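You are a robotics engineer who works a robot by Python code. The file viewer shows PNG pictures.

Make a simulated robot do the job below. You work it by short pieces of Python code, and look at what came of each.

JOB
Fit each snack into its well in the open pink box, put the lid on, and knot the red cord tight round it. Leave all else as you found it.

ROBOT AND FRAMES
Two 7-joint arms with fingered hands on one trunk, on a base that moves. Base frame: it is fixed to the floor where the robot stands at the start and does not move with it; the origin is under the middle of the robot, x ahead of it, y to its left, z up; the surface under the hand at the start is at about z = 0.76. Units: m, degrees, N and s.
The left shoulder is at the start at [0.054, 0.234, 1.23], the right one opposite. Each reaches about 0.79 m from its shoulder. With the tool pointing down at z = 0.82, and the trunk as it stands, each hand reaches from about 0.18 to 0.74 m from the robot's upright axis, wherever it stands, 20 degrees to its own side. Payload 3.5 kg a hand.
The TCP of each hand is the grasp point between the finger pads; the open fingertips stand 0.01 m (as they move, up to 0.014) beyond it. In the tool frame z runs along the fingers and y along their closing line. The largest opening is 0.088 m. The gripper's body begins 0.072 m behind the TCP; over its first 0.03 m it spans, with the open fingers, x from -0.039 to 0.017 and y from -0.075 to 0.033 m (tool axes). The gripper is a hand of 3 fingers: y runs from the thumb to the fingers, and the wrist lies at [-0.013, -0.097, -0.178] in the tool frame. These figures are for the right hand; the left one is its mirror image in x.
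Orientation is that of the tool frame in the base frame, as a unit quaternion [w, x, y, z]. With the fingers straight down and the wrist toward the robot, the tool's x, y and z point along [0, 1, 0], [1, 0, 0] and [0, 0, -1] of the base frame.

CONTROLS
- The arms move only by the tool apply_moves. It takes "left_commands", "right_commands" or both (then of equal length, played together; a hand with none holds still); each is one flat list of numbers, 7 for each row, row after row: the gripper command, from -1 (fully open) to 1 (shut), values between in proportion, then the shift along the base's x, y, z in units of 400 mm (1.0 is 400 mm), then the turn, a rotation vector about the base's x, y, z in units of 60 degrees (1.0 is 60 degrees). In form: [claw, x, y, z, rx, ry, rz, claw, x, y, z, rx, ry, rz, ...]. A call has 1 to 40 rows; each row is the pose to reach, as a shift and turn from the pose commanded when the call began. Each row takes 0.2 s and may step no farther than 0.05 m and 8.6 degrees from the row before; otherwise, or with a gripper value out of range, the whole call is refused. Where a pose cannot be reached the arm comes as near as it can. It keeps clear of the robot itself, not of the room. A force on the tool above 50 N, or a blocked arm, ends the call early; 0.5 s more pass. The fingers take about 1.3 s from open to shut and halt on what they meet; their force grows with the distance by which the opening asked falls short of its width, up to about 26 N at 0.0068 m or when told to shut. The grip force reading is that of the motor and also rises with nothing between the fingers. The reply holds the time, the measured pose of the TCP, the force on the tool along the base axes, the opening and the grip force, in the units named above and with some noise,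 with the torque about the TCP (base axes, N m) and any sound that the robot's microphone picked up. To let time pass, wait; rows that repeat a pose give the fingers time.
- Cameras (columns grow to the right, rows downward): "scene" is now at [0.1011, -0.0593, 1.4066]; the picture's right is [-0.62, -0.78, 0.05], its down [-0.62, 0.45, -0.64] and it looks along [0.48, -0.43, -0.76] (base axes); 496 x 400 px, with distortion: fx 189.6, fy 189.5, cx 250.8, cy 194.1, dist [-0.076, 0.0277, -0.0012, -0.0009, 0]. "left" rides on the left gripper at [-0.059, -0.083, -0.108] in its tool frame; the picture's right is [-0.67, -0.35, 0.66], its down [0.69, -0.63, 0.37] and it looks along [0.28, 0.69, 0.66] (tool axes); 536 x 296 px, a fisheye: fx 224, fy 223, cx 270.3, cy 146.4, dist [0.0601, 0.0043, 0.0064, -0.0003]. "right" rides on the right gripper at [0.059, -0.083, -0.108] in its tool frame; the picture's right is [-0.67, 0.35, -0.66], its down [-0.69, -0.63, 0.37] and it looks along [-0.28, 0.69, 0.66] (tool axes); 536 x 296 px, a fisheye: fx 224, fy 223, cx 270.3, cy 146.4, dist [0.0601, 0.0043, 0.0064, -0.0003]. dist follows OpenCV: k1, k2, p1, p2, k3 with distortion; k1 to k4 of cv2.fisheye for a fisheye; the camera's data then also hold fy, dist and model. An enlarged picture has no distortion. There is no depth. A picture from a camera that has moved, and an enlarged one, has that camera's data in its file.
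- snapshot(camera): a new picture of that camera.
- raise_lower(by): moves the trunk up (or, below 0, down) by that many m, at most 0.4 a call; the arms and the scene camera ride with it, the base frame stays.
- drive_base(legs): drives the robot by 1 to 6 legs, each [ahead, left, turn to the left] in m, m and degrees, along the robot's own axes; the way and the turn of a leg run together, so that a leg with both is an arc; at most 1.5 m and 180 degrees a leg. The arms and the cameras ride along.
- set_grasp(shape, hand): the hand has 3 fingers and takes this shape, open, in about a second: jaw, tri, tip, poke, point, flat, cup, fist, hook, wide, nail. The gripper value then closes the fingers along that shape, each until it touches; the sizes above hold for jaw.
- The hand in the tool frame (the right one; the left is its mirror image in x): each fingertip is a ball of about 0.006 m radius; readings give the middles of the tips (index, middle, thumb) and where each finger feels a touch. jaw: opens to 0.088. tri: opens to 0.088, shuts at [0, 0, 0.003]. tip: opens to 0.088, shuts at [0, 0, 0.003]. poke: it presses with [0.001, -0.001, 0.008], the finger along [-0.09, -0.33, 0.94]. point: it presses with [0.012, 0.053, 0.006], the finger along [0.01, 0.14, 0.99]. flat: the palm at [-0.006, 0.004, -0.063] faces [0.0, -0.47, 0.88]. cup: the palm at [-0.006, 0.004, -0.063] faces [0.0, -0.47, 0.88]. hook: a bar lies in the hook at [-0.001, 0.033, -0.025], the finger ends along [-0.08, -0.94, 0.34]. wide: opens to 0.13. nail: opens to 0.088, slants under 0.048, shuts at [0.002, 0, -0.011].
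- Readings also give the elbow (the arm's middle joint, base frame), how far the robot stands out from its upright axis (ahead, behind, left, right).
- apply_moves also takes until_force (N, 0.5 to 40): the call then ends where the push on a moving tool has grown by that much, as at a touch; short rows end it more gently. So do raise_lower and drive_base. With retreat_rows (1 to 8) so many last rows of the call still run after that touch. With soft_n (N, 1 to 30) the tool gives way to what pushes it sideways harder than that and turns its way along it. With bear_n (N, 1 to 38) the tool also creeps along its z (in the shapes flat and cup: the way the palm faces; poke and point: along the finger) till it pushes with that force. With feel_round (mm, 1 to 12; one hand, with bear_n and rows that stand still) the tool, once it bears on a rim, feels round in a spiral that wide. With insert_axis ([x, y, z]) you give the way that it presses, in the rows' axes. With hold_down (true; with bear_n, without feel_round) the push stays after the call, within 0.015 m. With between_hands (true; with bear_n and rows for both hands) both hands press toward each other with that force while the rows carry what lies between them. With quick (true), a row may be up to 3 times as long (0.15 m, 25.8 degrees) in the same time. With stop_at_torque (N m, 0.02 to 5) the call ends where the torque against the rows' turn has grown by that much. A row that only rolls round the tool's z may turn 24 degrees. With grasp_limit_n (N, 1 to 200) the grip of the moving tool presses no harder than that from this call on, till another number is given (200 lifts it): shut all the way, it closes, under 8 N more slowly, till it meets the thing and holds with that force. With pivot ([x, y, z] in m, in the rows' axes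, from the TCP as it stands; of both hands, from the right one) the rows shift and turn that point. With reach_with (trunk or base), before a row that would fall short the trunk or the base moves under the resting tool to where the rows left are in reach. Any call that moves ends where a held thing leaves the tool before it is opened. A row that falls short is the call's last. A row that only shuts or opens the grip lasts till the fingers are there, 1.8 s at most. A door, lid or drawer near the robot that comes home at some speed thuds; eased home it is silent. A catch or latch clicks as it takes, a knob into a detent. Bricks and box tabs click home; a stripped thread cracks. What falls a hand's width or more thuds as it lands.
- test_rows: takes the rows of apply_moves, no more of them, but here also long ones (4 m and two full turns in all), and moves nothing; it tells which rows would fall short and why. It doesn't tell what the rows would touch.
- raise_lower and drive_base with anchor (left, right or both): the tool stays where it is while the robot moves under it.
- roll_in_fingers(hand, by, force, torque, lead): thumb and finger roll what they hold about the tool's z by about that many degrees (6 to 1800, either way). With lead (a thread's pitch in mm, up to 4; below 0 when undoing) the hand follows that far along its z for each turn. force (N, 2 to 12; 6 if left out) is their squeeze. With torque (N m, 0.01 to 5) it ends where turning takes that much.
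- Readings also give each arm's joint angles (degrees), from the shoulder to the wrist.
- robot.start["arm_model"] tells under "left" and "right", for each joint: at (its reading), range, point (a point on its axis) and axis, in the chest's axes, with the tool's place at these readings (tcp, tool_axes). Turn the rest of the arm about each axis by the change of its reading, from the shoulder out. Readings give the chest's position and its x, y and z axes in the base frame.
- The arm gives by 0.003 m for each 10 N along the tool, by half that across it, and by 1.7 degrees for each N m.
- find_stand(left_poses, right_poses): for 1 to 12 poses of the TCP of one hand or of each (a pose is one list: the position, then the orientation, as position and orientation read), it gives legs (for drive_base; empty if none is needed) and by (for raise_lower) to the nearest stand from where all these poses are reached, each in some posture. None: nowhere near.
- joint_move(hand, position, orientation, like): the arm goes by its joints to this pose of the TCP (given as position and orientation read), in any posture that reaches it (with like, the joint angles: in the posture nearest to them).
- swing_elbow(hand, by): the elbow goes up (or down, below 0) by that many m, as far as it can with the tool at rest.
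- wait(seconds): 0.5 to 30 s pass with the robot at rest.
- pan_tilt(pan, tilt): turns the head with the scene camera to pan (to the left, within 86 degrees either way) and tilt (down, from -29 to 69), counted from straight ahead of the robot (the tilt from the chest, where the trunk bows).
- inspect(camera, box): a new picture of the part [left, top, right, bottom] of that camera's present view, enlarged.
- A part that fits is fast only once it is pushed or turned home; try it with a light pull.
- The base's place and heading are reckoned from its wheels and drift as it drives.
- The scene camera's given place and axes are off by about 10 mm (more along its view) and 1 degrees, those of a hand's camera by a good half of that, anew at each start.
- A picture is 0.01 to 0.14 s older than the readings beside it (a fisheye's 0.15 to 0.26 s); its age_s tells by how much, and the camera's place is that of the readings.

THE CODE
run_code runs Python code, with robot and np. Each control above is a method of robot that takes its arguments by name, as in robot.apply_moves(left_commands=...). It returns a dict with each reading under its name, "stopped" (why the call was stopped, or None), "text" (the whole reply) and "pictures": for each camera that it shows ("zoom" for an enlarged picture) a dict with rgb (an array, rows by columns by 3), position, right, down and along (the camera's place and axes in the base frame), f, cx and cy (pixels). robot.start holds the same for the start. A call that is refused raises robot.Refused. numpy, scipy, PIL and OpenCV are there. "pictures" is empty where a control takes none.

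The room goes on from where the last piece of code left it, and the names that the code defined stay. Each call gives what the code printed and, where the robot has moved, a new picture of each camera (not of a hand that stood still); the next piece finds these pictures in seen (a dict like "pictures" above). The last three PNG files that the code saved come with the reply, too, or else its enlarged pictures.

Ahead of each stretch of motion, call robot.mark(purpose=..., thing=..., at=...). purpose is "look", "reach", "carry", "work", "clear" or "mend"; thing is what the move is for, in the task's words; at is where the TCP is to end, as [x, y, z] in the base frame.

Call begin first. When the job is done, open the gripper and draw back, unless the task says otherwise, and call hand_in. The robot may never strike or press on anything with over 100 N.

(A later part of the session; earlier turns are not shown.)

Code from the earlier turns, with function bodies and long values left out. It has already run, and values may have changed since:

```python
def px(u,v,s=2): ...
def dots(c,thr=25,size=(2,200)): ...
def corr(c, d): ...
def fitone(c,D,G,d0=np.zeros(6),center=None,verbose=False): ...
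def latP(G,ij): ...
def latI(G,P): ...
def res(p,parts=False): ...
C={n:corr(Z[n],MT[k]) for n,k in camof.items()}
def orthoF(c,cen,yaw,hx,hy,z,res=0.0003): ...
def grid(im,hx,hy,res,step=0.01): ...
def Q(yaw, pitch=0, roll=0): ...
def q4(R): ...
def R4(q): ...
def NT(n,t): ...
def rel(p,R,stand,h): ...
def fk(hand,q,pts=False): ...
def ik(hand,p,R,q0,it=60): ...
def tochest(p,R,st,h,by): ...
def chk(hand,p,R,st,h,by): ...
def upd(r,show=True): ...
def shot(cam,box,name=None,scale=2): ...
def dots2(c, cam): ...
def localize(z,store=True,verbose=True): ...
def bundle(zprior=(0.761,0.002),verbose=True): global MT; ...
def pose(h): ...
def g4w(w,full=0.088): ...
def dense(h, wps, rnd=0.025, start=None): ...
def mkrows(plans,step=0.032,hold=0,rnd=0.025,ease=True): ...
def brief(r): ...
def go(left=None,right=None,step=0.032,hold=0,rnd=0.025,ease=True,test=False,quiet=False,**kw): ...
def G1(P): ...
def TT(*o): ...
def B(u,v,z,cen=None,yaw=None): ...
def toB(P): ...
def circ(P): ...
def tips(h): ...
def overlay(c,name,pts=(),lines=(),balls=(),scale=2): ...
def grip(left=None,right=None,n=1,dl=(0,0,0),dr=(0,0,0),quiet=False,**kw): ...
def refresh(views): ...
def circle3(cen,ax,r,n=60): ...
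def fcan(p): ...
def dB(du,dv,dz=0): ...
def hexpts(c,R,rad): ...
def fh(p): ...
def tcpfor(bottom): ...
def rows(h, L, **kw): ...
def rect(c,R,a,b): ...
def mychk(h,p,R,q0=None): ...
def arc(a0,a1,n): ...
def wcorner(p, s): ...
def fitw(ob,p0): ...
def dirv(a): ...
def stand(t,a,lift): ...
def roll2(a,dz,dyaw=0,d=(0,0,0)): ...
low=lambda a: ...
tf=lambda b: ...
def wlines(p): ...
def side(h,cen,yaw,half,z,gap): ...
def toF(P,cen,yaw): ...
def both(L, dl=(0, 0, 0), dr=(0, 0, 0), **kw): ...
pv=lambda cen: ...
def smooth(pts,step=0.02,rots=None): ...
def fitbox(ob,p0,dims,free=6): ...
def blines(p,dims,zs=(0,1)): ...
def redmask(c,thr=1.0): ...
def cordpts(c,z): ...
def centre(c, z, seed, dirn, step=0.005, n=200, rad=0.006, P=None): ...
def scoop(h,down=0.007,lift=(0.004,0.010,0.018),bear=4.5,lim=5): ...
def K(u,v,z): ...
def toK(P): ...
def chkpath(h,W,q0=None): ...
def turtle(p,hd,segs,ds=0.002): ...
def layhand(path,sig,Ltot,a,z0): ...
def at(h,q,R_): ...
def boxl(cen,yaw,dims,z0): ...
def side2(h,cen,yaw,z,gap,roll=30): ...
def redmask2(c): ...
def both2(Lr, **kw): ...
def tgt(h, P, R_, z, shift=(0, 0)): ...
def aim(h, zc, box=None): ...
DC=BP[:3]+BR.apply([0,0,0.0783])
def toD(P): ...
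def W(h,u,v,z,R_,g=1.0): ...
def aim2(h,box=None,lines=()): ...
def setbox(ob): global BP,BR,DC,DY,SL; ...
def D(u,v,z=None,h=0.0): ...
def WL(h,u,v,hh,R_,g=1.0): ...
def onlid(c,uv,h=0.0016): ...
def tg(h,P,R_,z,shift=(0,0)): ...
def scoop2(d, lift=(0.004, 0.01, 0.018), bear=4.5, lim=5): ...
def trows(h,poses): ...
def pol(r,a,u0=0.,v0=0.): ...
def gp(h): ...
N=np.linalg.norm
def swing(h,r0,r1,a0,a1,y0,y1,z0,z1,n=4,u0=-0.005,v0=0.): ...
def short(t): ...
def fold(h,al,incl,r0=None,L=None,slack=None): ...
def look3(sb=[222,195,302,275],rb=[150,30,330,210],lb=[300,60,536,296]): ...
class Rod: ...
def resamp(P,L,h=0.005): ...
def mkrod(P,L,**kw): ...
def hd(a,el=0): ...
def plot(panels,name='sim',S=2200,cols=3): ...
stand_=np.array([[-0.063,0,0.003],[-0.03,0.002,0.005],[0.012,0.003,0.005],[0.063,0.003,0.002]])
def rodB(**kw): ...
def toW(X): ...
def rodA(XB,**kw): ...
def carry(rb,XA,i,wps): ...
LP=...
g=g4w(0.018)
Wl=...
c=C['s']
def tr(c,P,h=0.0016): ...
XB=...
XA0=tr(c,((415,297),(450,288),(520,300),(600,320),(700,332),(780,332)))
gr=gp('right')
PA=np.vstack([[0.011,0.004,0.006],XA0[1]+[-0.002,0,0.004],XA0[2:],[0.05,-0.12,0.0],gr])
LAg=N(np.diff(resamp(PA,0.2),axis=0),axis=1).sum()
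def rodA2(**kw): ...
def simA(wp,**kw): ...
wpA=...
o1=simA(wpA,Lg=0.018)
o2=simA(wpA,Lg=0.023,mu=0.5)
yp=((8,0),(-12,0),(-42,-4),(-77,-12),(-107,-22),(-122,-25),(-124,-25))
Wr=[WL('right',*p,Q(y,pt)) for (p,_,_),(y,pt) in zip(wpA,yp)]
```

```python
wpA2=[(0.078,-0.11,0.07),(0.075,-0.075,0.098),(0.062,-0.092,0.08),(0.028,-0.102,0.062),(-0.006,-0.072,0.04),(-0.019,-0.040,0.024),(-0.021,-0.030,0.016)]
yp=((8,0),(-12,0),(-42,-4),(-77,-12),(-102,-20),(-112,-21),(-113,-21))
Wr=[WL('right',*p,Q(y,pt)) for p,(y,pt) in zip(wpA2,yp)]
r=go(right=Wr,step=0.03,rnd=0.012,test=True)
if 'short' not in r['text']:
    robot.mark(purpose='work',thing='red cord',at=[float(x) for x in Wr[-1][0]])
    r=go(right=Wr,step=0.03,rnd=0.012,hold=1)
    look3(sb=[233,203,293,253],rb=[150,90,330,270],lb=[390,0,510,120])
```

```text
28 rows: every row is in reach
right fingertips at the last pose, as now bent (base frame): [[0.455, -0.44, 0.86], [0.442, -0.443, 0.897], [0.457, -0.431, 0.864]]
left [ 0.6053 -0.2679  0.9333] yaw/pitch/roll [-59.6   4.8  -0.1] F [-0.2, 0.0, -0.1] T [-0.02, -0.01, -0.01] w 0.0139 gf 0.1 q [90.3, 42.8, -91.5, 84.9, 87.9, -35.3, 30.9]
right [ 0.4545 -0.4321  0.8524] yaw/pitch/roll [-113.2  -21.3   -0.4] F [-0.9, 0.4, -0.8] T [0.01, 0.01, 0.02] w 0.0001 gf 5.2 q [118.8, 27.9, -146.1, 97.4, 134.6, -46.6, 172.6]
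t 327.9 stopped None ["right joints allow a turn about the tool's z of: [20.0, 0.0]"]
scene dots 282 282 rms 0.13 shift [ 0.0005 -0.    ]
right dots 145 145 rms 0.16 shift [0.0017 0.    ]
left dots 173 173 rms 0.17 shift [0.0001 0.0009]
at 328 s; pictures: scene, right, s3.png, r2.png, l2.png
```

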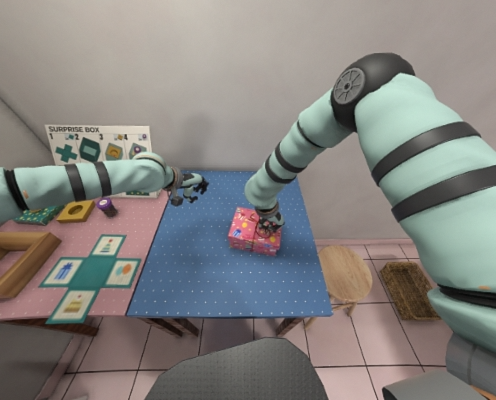

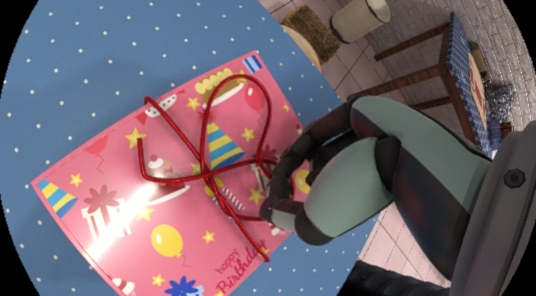

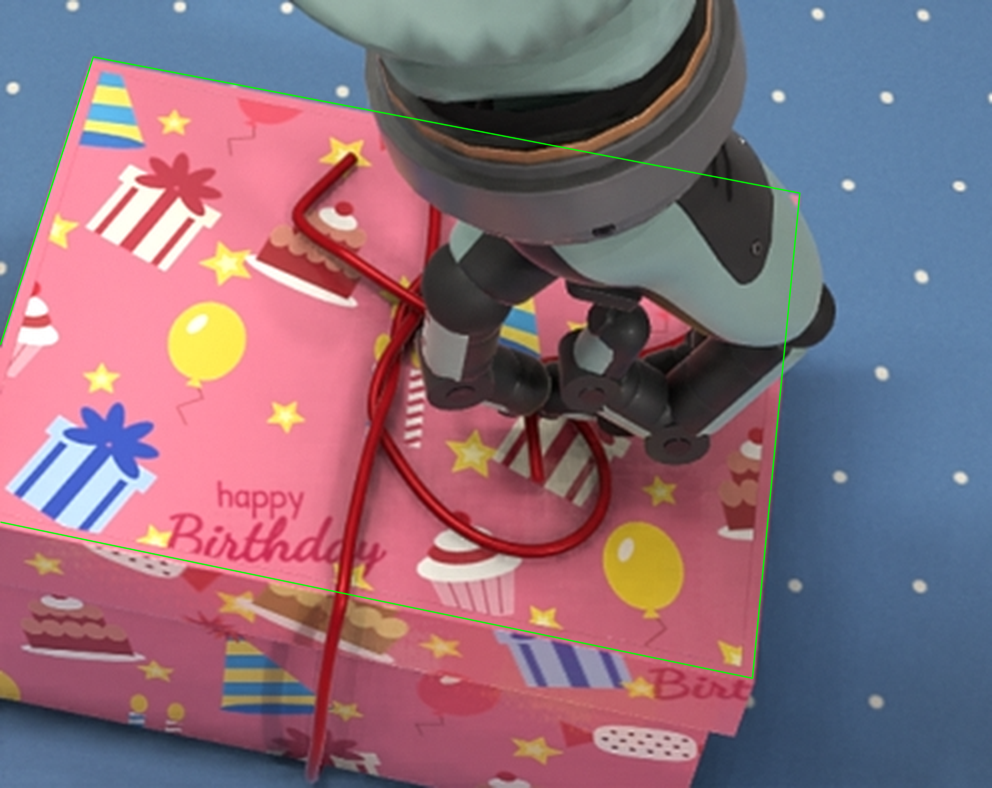

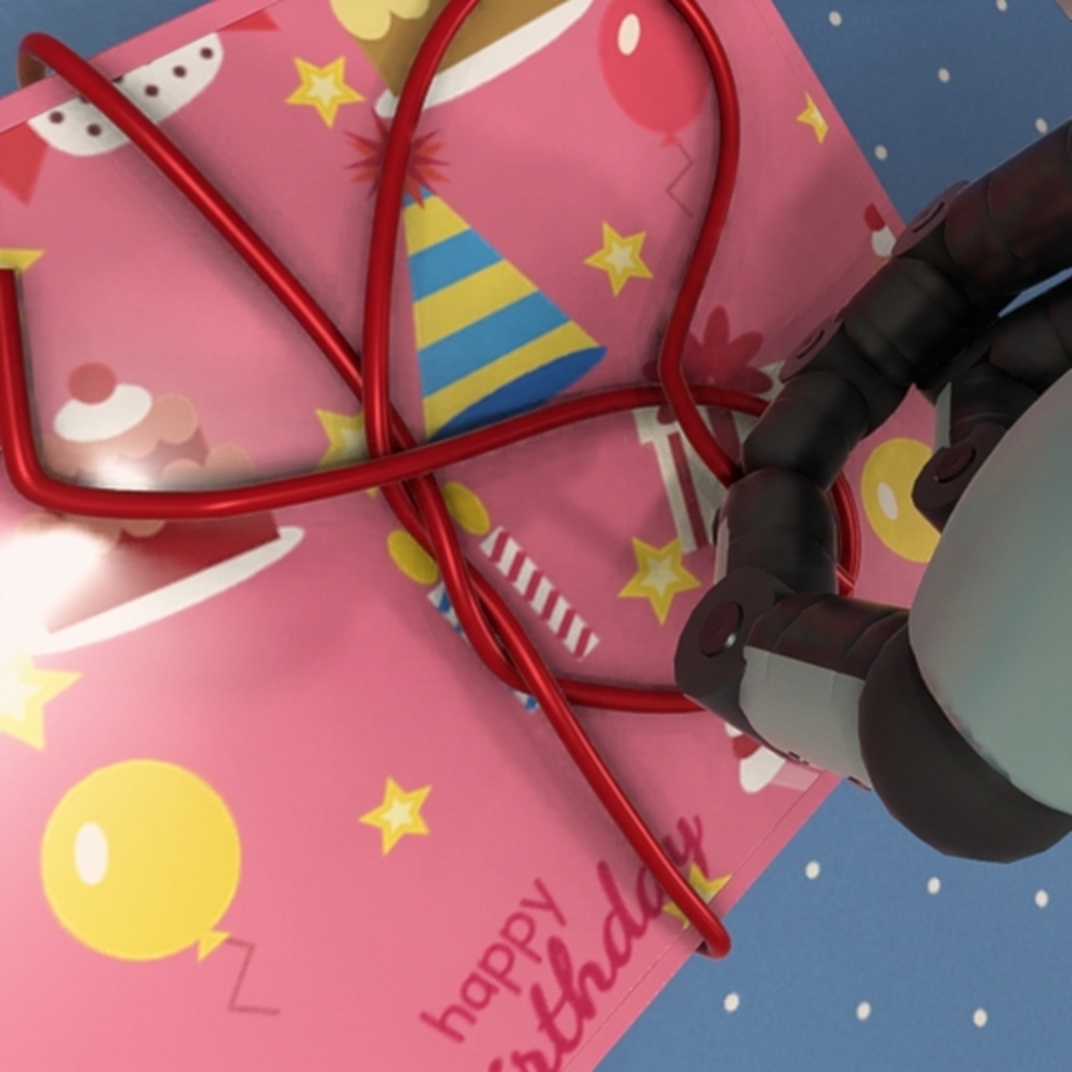

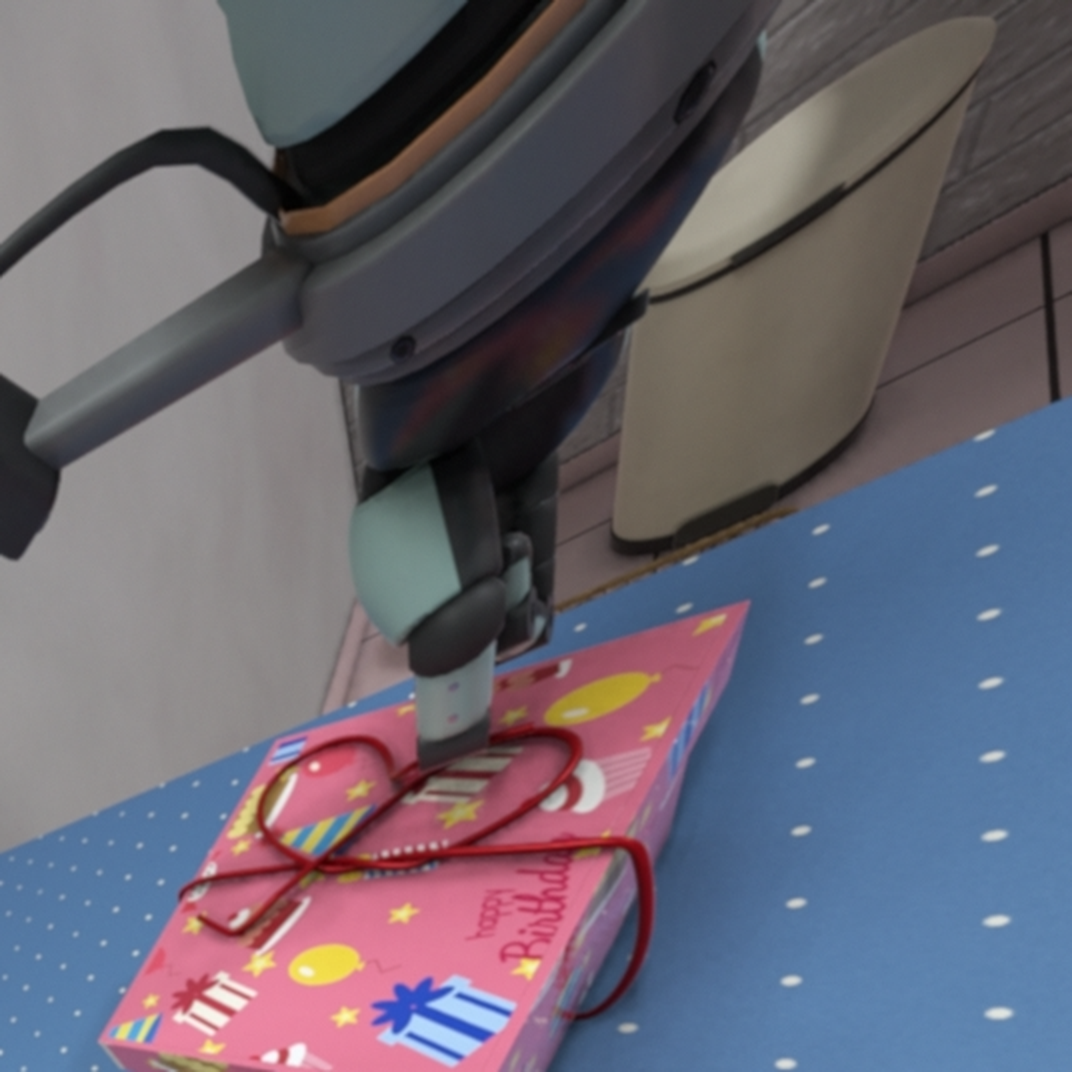

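```python
robot.mark(purpose='work',thing='red cord',at=[float(x) for x in WL('right',-0.0225,-0.0255,0.012,Q(-112,-20))[0]])
go(right=[WL('right',-0.0225,-0.0255,0.012,Q(-112,-20))],step=0.005,quiet=True)
g=g4w(0.018); grip(right=g,n=1,grasp_limit_n=8)
Wr=[WL('right',-0.0225,-0.027,0.034,Q(-108,-19),g),WL('right',-0.028,-0.045,0.048,Q(-40,-5),g),WL('right',-0.033,-0.05,0.04,Q(33,0),g4w(0.013))]
robot.mark(purpose='reach',thing='red cord',at=[float(x) for x in Wr[-1][0]])
go(right=Wr,step=0.03,rnd=0.01)
look3(sb=[233,203,293,253],rb=[130,70,330,270],lb=[390,0,510,120])
```

```text
left [ 0.6053 -0.2677  0.9333] yaw/pitch/roll [-59.6   4.8  -0.1] F [-1.0, 0.3, 0.1] T [-0.01, 0.04, 0.01] w 0.0139 gf 0.1 q [90.3, 42.8, -91.5, 84.9, 87.9, -35.3, 30.9]
right [ 0.4548 -0.4278  0.8477] yaw/pitch/roll [-111.8  -19.8    0.3] F [0.2, 0.5, -0.5] T [0.0, 0.01, -0.03] w 0.0179 gf 0.0 q [118.8, 25.6, -146.4, 96.8, 134.0, -46.8, 173.8]
t 329.9 stopped None ['left_mean force: [0.13, -0.14, 0.11]', 'right_mean force: [0.07, -0.06, -0.14]', "right joints allow a turn about the tool's z of: [20.0, 0.0]"]
left [ 0.6052 -0.2684  0.9333] yaw/pitch/roll [-59.6   4.8  -0.1] F [-0.3, -0.8, 0.8] T [0.02, -0.01, -0.01] w 0.0139 gf 0.0 q [88.9, 41.8, -91.6, 83.3, 87.8, -34.5, 29.7]
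right [ 0.4361 -0.441   0.8751] yaw/pitch/roll [33.   0.3  0. ] F [-0.3, 0.0, -0.5] T [0.0, 0.01, -0.01] w 0.0131 gf 0.1 q [101.3, 64.1, -128.6, 116.3, 24.1, -18.1, 88.1]
t 336.9 stopped None ["right joints allow a turn about the tool's z of: [80.0, -300.0]"]
scene dots 309 309 rms 0.13 shift [ 0.0006 -0.0001]
right dots 150 150 rms 0.21 shift [-0.0017 -0.0023]
left dots 172 172 rms 0.17 shift [0.0014 0.0004]
at 337 s; pictures: scene, right, s3.png, r2.png, l2.png
```

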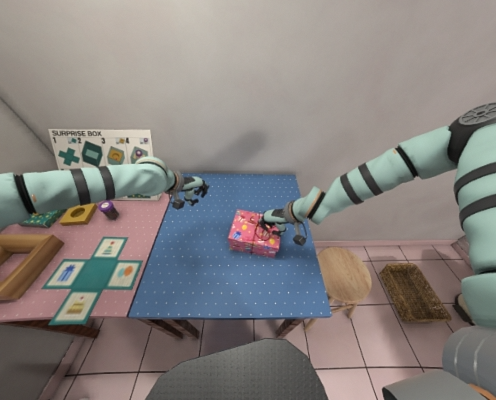

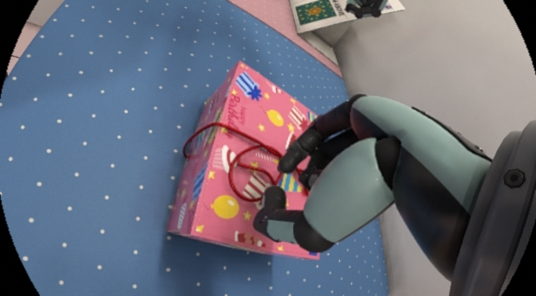

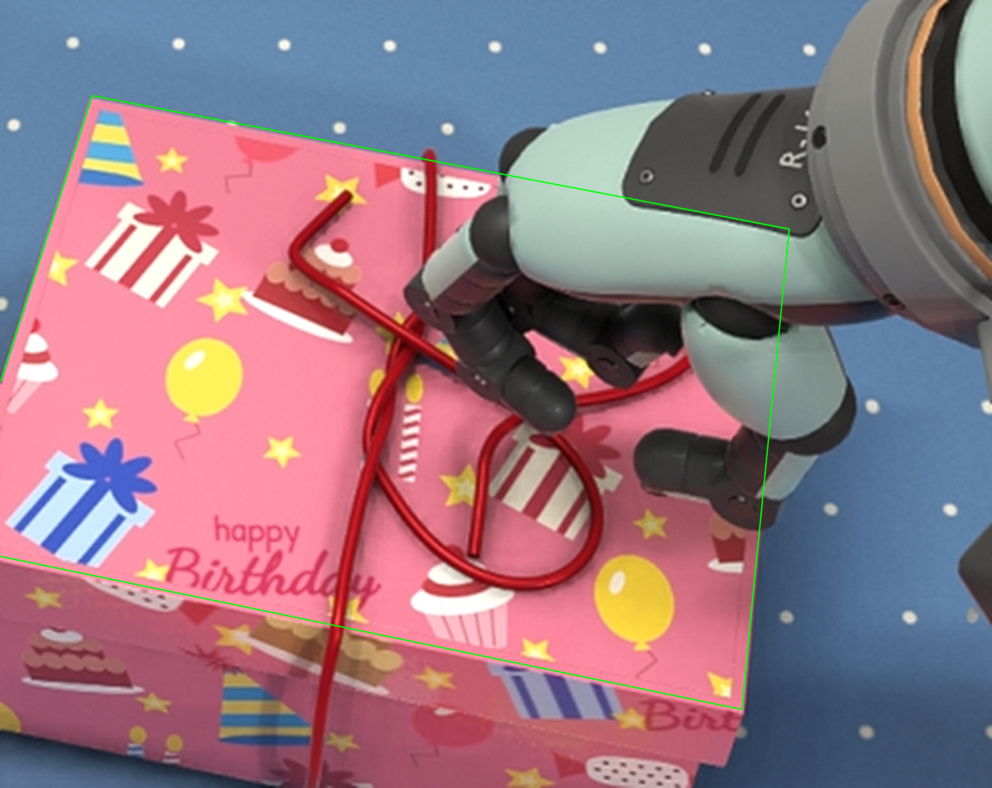

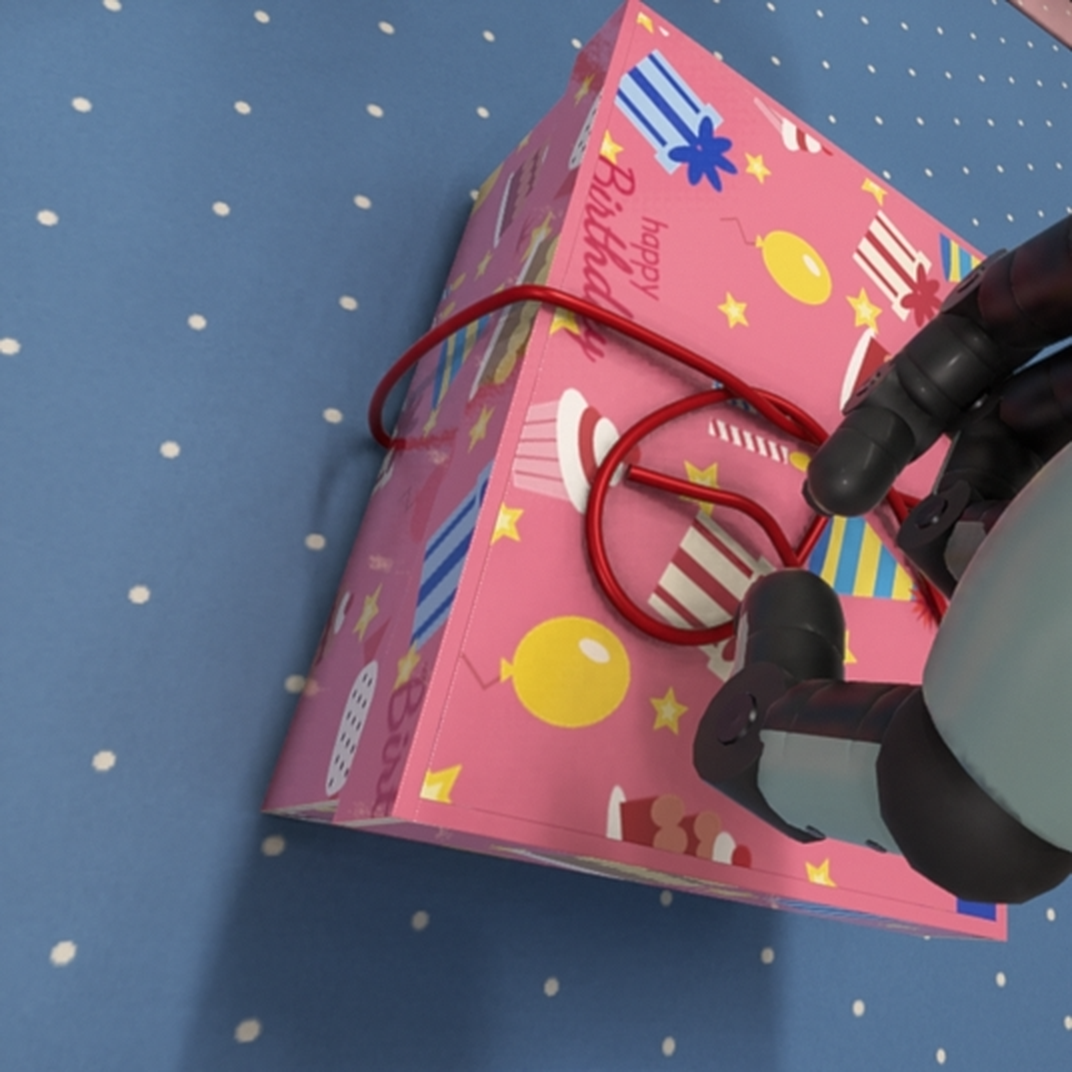

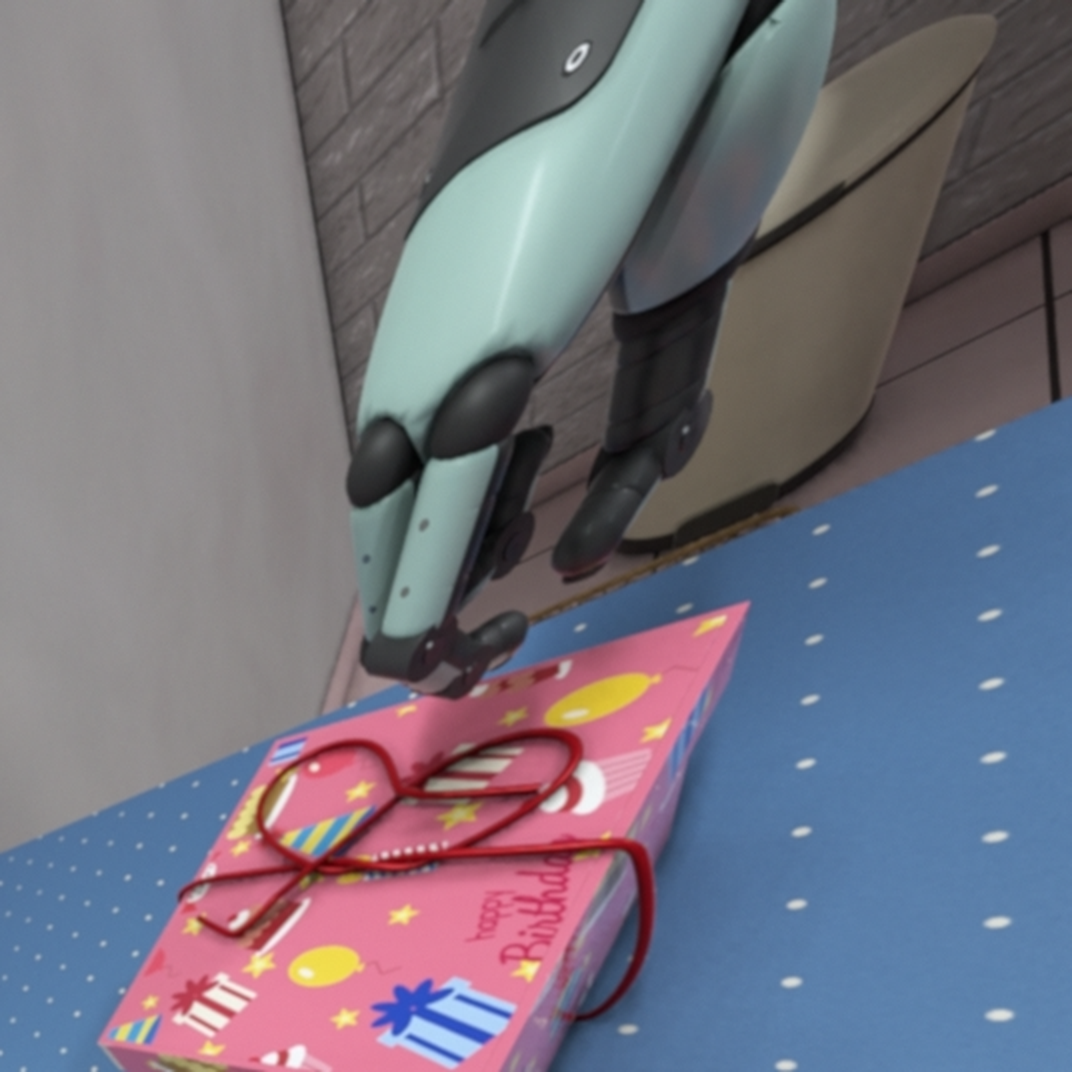

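```python
c=C['s']
XB=resamp(tr(c,((372,462),(398,512),(452,560),(520,581),(575,566),(598,515),(577,455),(520,404),(462,370),(412,336),(350,298),(295,255))),0.165)
XAt=tr(c,((688,366),(645,390),(585,403),(530,412),(500,432),(484,465),(479,510),(474,555)))
print(np.round(XB[::2,:2],4).tolist()); print(np.round(XAt[:,:2],4).tolist())
print('r cam',np.round(onlid(C['r'],[px(*p) for p in((628,472),(745,505),(595,545),(625,607),(665,634),(700,638))]),4)[:,:2].tolist())
r0=mkrod(np.vstack([[-0.017,0.004,0.002],XB[0]*[1,1,1],XB[2:],[0.046,0.02,0.0016]]),0.193,Lg=0.02,obs=[stand_[2:]])
r0.fix[0]=(r0.x[0].copy(),500.); r0.fix[1]=(r0.fix[0][0]+hd(-135)*r0.h,100.)
for k in range(30): r0.step()
XAr=resamp(XAt[3:],0.04)
pan=[]
for i,w in ((14,[((-0.02,-0.062,0.012),-50),((-0.003,-0.060,0.012),-45),((0.0,-0.06,0.006),-45)]),(14,[((-0.02,-0.064,0.012),-50),((0.002,-0.060,0.012),-30),((0.012,-0.054,0.007),-20)]),(16,[((-0.015,-0.068,0.012),-20),((0.008,-0.066,0.012),-15),((0.018,-0.06,0.007),-10)])):
    a,b=carry(r0,XAr,i,w); pan.append((a,b))
plot([[(XAt,(0,0,255)),(r0.x,(255,200,200)),(p[k],(255,0,0))] for k in (0,1) for p in pan])
```

```text
[[-0.0234, 0.0002], [-0.0319, -0.0052], [-0.0389, -0.0125], [-0.0433, -0.0214], [-0.0447, -0.0315], [-0.043, -0.0413], [-0.0355, -0.0476], [-0.0255, -0.0495], [-0.016, -0.0463], [-0.0082, -0.04], [-0.0026, -0.0316], [0.0017, -0.0224], [0.0057, -0.0131], [0.0104, -0.0041], [0.0145, 0.0051], [0.0188, 0.0143], [0.024, 0.023]]
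[[0.0176, -0.0646], [0.0089, -0.0558], [0.0024, -0.0431], [-0.0027, -0.0315], [-0.0094, -0.0258], [-0.0185, -0.0236], [-0.0298, -0.0243], [-0.0409, -0.0249]]
r cam [[-0.0402, -0.0242], [-0.0145, -0.0205], [-0.0433, -0.039], [-0.0356, -0.0472], [-0.0271, -0.0492], [-0.02, -0.0478]]
pick [-0.031 -0.05   0.002] -28
pick [-0.031 -0.05   0.002] -28
pick [-0.021 -0.051  0.002] 0
at 337 s; pictures: sim.png
```

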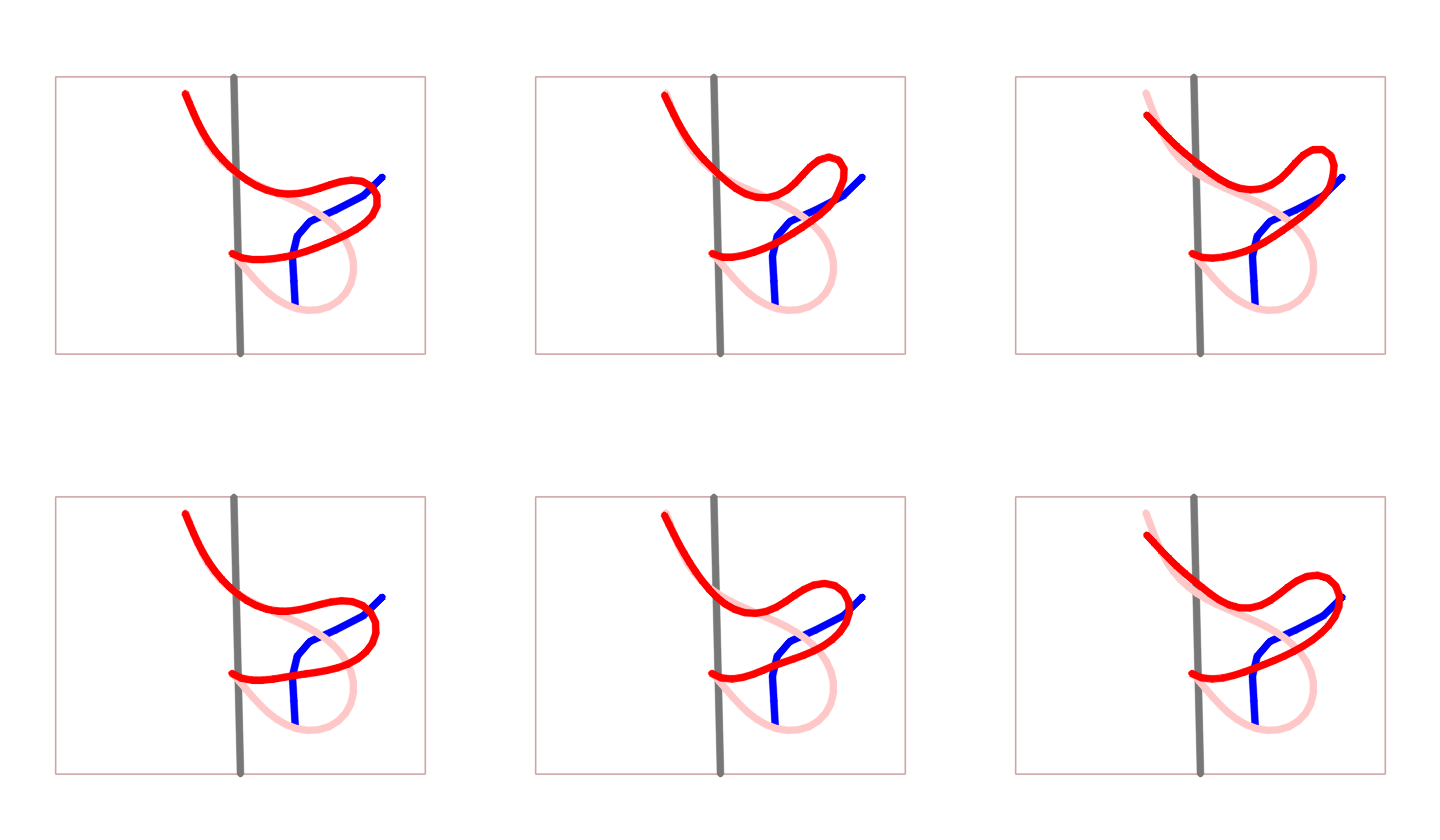

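```python
Pk=D(-0.0418,-0.0422); Rk=Q(2)
T=tg('right',Pk,Rk,Pk[2]+0.004)
robot.mark(purpose='reach',thing='red cord',at=[float(x) for x in T])
go(right=[(T+[0,0,0.012],Rk,g4w(0.013)),(T,Rk,g4w(0.013))],step=0.02,rnd=0.008,hold=1)
aim2('right')
```

```text
left [ 0.6051 -0.2684  0.9333] yaw/pitch/roll [-59.6   4.8  -0.1] F [-0.2, 0.5, -0.5] T [-0.02, 0.01, 0.0] w 0.0139 gf 0.0 q [88.6, 41.5, -91.6, 83.0, 87.7, -34.2, 29.4]
right [ 0.4317 -0.4324  0.8464] yaw/pitch/roll [ 1.9 -0.2 -0.2] F [-0.3, -0.3, 0.4] T [0.0, -0.01, 0.01] w 0.0131 gf 0.1 q [88.8, 59.5, -116.6, 120.6, 35.8, -56.2, 119.9]
t 339.3 stopped None ["right joints allow a turn about the tool's z of: [50.0, -330.0]"]
right dots 130 130 rms 0.21 shift [0.0002 0.0005]
tips in D [[-0.0315 -0.0338  0.8571]
 [-0.0528 -0.0508  0.8586]]
at 339 s; pictures: scene, right, ovR.png
```

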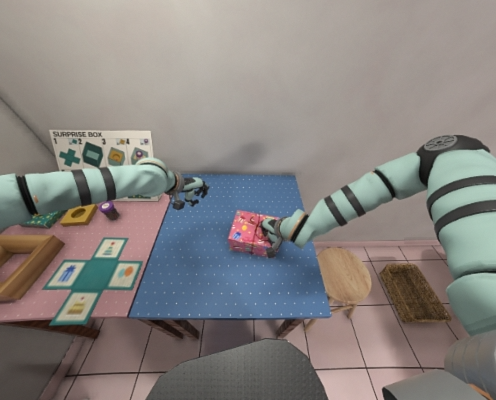

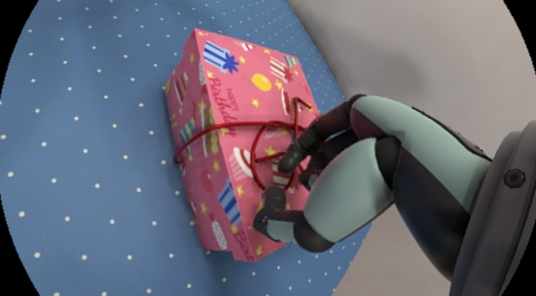

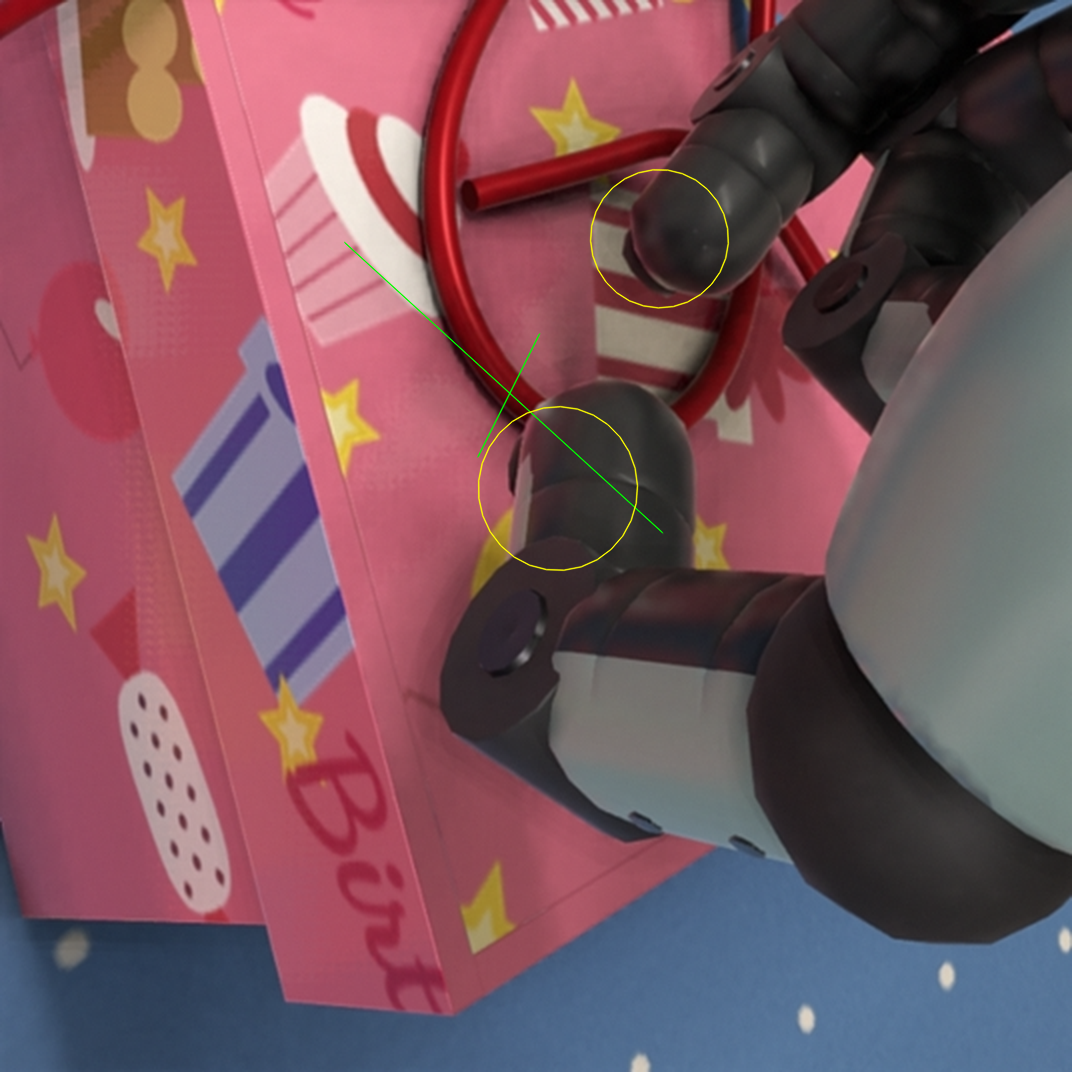

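```python
robot.mark(purpose='work',thing='red cord',at=[float(x) for x in pose('right')[0]+[0,0,0.006]])
scoop2({'right':(0,0,0.0112)},lift=(0.004,0.010,0.017))
print(gp('right')-[0,0,DC[2]])
look3(sb=[233,203,293,253],rb=[195,95,335,235],lb=[390,20,510,140])
```

```text
left [ 0.6049 -0.2683  0.9329] yaw/pitch/roll [-59.6   4.8  -0.1] F [0.4, -0.5, -0.6] T [-0.01, 0.01, 0.01] w 0.0139 gf 0.0 q [88.5, 41.4, -91.6, 82.9, 87.8, -34.2, 29.3]
right [ 0.4315 -0.4329  0.8351] yaw/pitch/roll [ 1.9 -0.1 -0.1] F [0.3, -0.4, 4.1] T [0.03, -0.01, 0.01] w 0.0134 gf 0.1 q [86.5, 58.5, -115.9, 119.0, 33.9, -56.2, 120.4]
t 340.6 stopped None ['left_mean force: [-0.27, 0.19, 0.14]', 'right_mean force: [0.78, -0.81, 4.92]', 'right_touch: [[0.005, 0.0106, -0.0056], -, -]', "right joints allow a turn about the tool's z of: [50.0, -330.0]"]
{'right': [[0.0022, 0.0119, -0.0114], [-0.0073, -0.0031, -0.0384], [0.0016, -0.013, -0.0111]]}
left [ 0.605  -0.2681  0.9331] yaw/pitch/roll [-59.6   4.8  -0.1] F [0.3, -0.3, 0.2] T [-0.01, -0.01, -0.02] w 0.0139 gf 0.0 q [88.5, 41.5, -91.6, 82.9, 87.7, -34.2, 29.4]
right [ 0.4322 -0.4314  0.8352] yaw/pitch/roll [ 1.8  0.2 -0. ] F [1.8, -0.8, 5.5] T [0.04, 0.0, -0.02] w 0.0 gf 3.0 q [86.6, 58.5, -115.9, 119.0, 34.0, -56.2, 120.3]
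t 341.7 stopped None ['left_mean force: [0.16, 0.24, -0.07]', 'right_mean force: [1.54, -0.5, 4.89]', 'right_touch: [[0.0065, 0.0048, -0.004], -, [0.0044, -0.0024, -0.0038]]', "right joints allow a turn about the tool's z of: [50.0, -330.0]"]
{'right': [[0.0041, 0.0034, -0.0104], [-0.0073, -0.0031, -0.0384], [0.0017, -0.0062, -0.0111]]}
left [ 0.605  -0.2681  0.9333] yaw/pitch/roll [-59.6   4.8  -0.1] F [-0.3, 0.3, -0.1] T [-0.03, -0.03, -0.04] w 0.0139 gf 0.1 q [88.5, 41.5, -91.6, 83.0, 87.7, -34.2, 29.4]
right [ 0.4314 -0.4321  0.8511] yaw/pitch/roll [ 1.9 -0.1  0.1] F [0.5, -0.6, 0.6] T [-0.02, 0.0, -0.01] w 0.0 gf 4.6 q [88.8, 60.1, -115.8, 121.2, 36.6, -56.6, 119.1]
t 342.7 stopped None ["right joints allow a turn about the tool's z of: [50.0, -330.0]"]
{'right': [[0.0032, 0.0041, -0.0103], [-0.0078, -0.0027, -0.0463], [0.0017, -0.0062, -0.0111]]}
[-0.0424 -0.0425  0.014 ]
scene dots 313 313 rms 0.12 shift [ 0.0006 -0.0001]
right dots 129 129 rms 0.21 shift [ 0.0003 -0.0009]
left dots 171 171 rms 0.17 shift [0.0014 0.0002]
at 343 s; pictures: scene, right, s3.png, r2.png, l2.png
```

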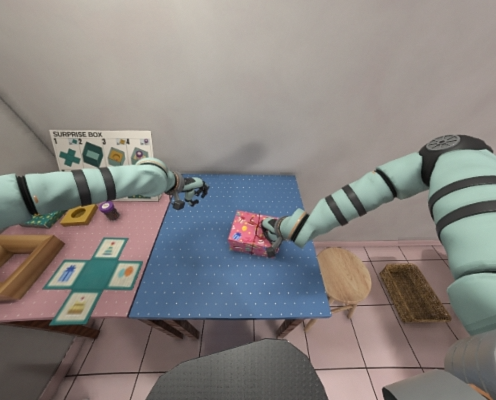

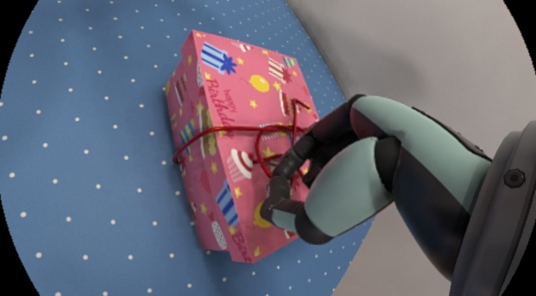

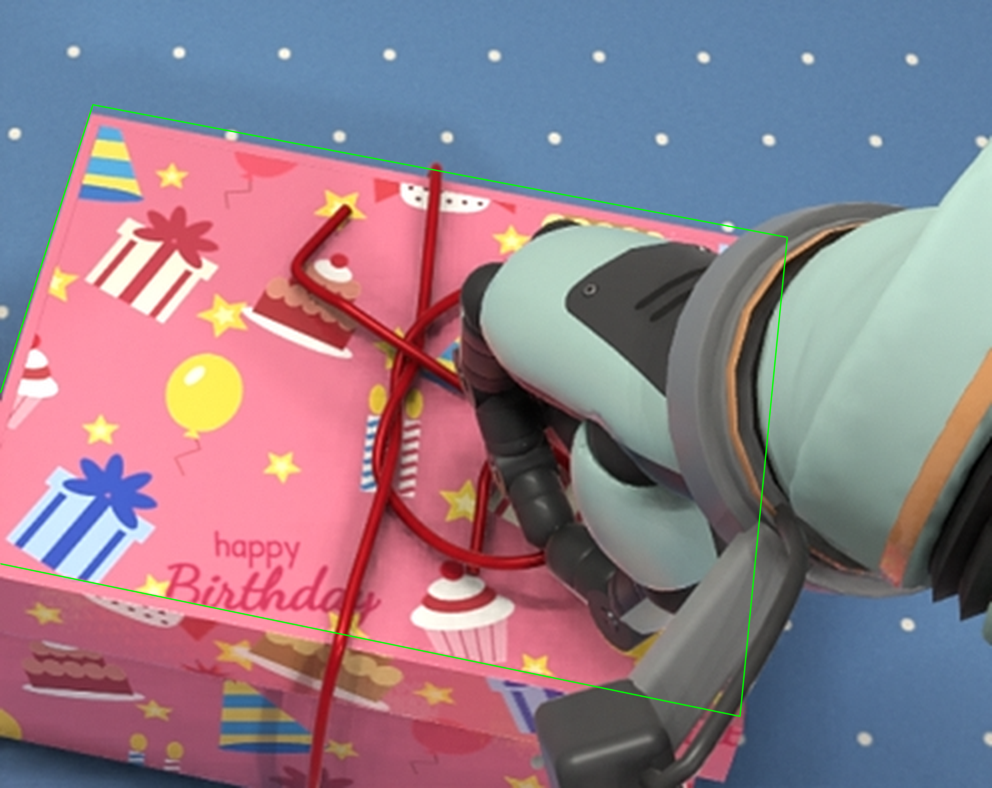

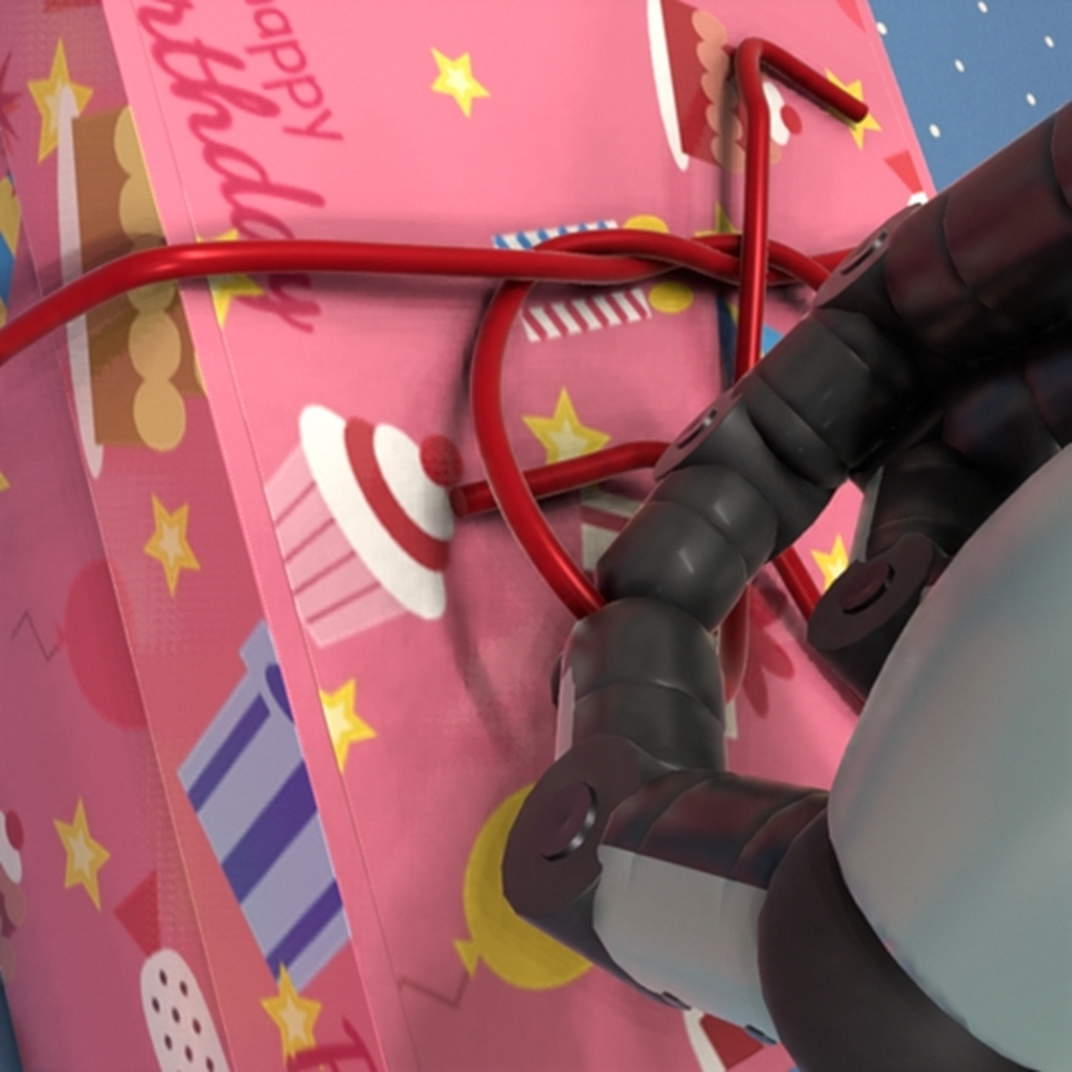

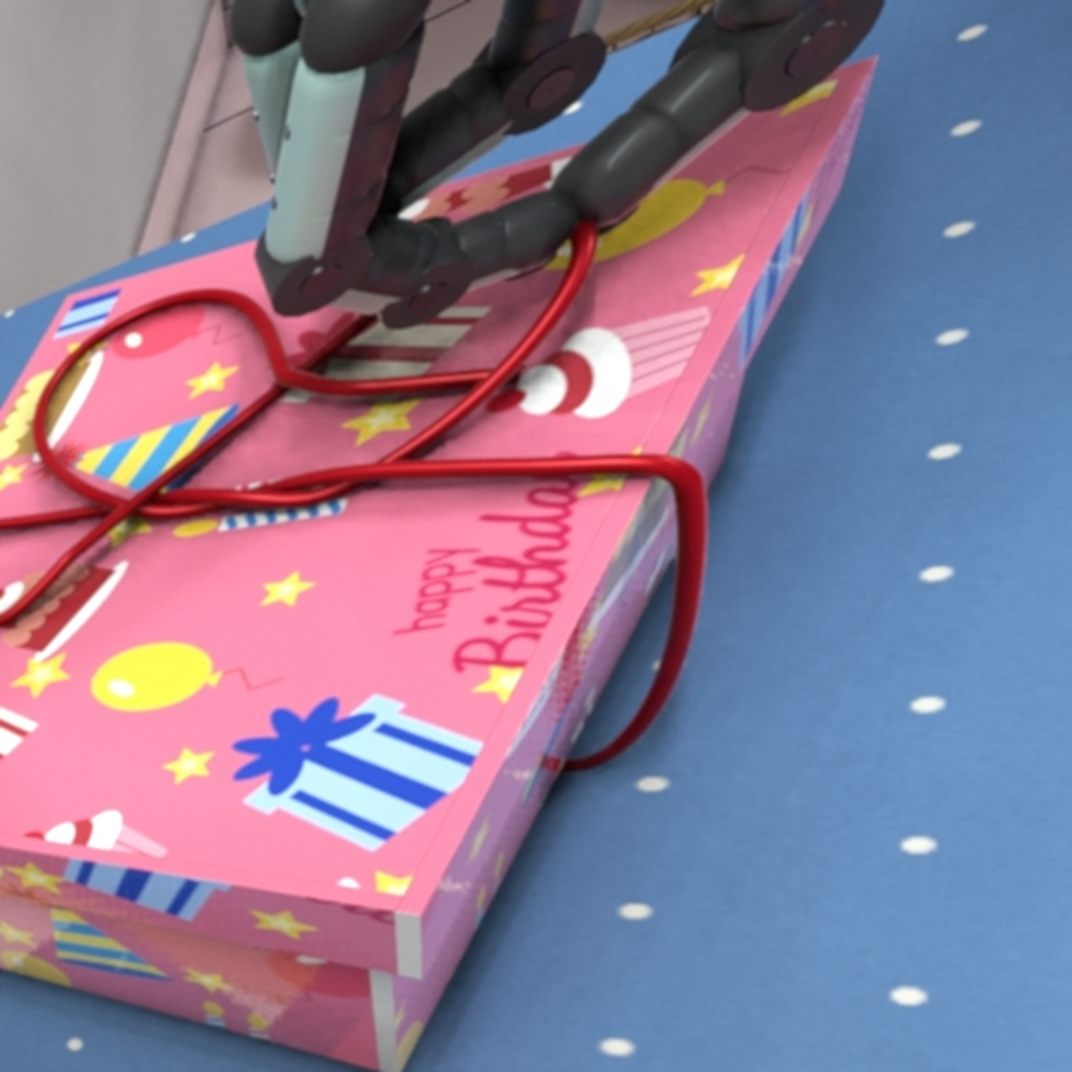

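```python
Wr=[WL('right',-0.030,-0.049,0.017,Q(-2)),WL('right',-0.016,-0.051,0.017,Q(-7)),WL('right',-0.004,-0.049,0.015,Q(-10))]
robot.mark(purpose='work',thing='red cord',at=[float(x) for x in Wr[-1][0]])
go(right=Wr,step=0.007,rnd=0.008,hold=1)
look3(sb=[233,203,293,253],rb=[175,95,335,255],lb=[390,20,510,140])
```

```text
left [ 0.6051 -0.2683  0.9331] yaw/pitch/roll [-59.6   4.8  -0.1] F [0.0, 0.2, 0.0] T [0.02, 0.0, 0.01] w 0.0139 gf 0.0 q [88.5, 41.5, -91.6, 83.0, 87.7, -34.2, 29.5]
right [ 0.4589 -0.461   0.8499] yaw/pitch/roll [-9.8 -0.1 -0.2] F [-0.1, -0.4, -0.3] T [0.0, 0.01, 0.04] w 0.0 gf 5.1 q [88.4, 59.3, -114.0, 115.5, 43.7, -60.3, 123.6]
t 345.0 stopped None ["right joints allow a turn about the tool's z of: [50.0, -340.0]"]
scene dots 309 309 rms 0.12 shift [ 0.0006 -0.0001]
right dots 103 103 rms 0.19 shift [-0.0006  0.0008]
left dots 174 174 rms 0.17 shift [0.0015 0.0005]
at 345 s; pictures: scene, right, s3.png, r2.png, l2.png
```

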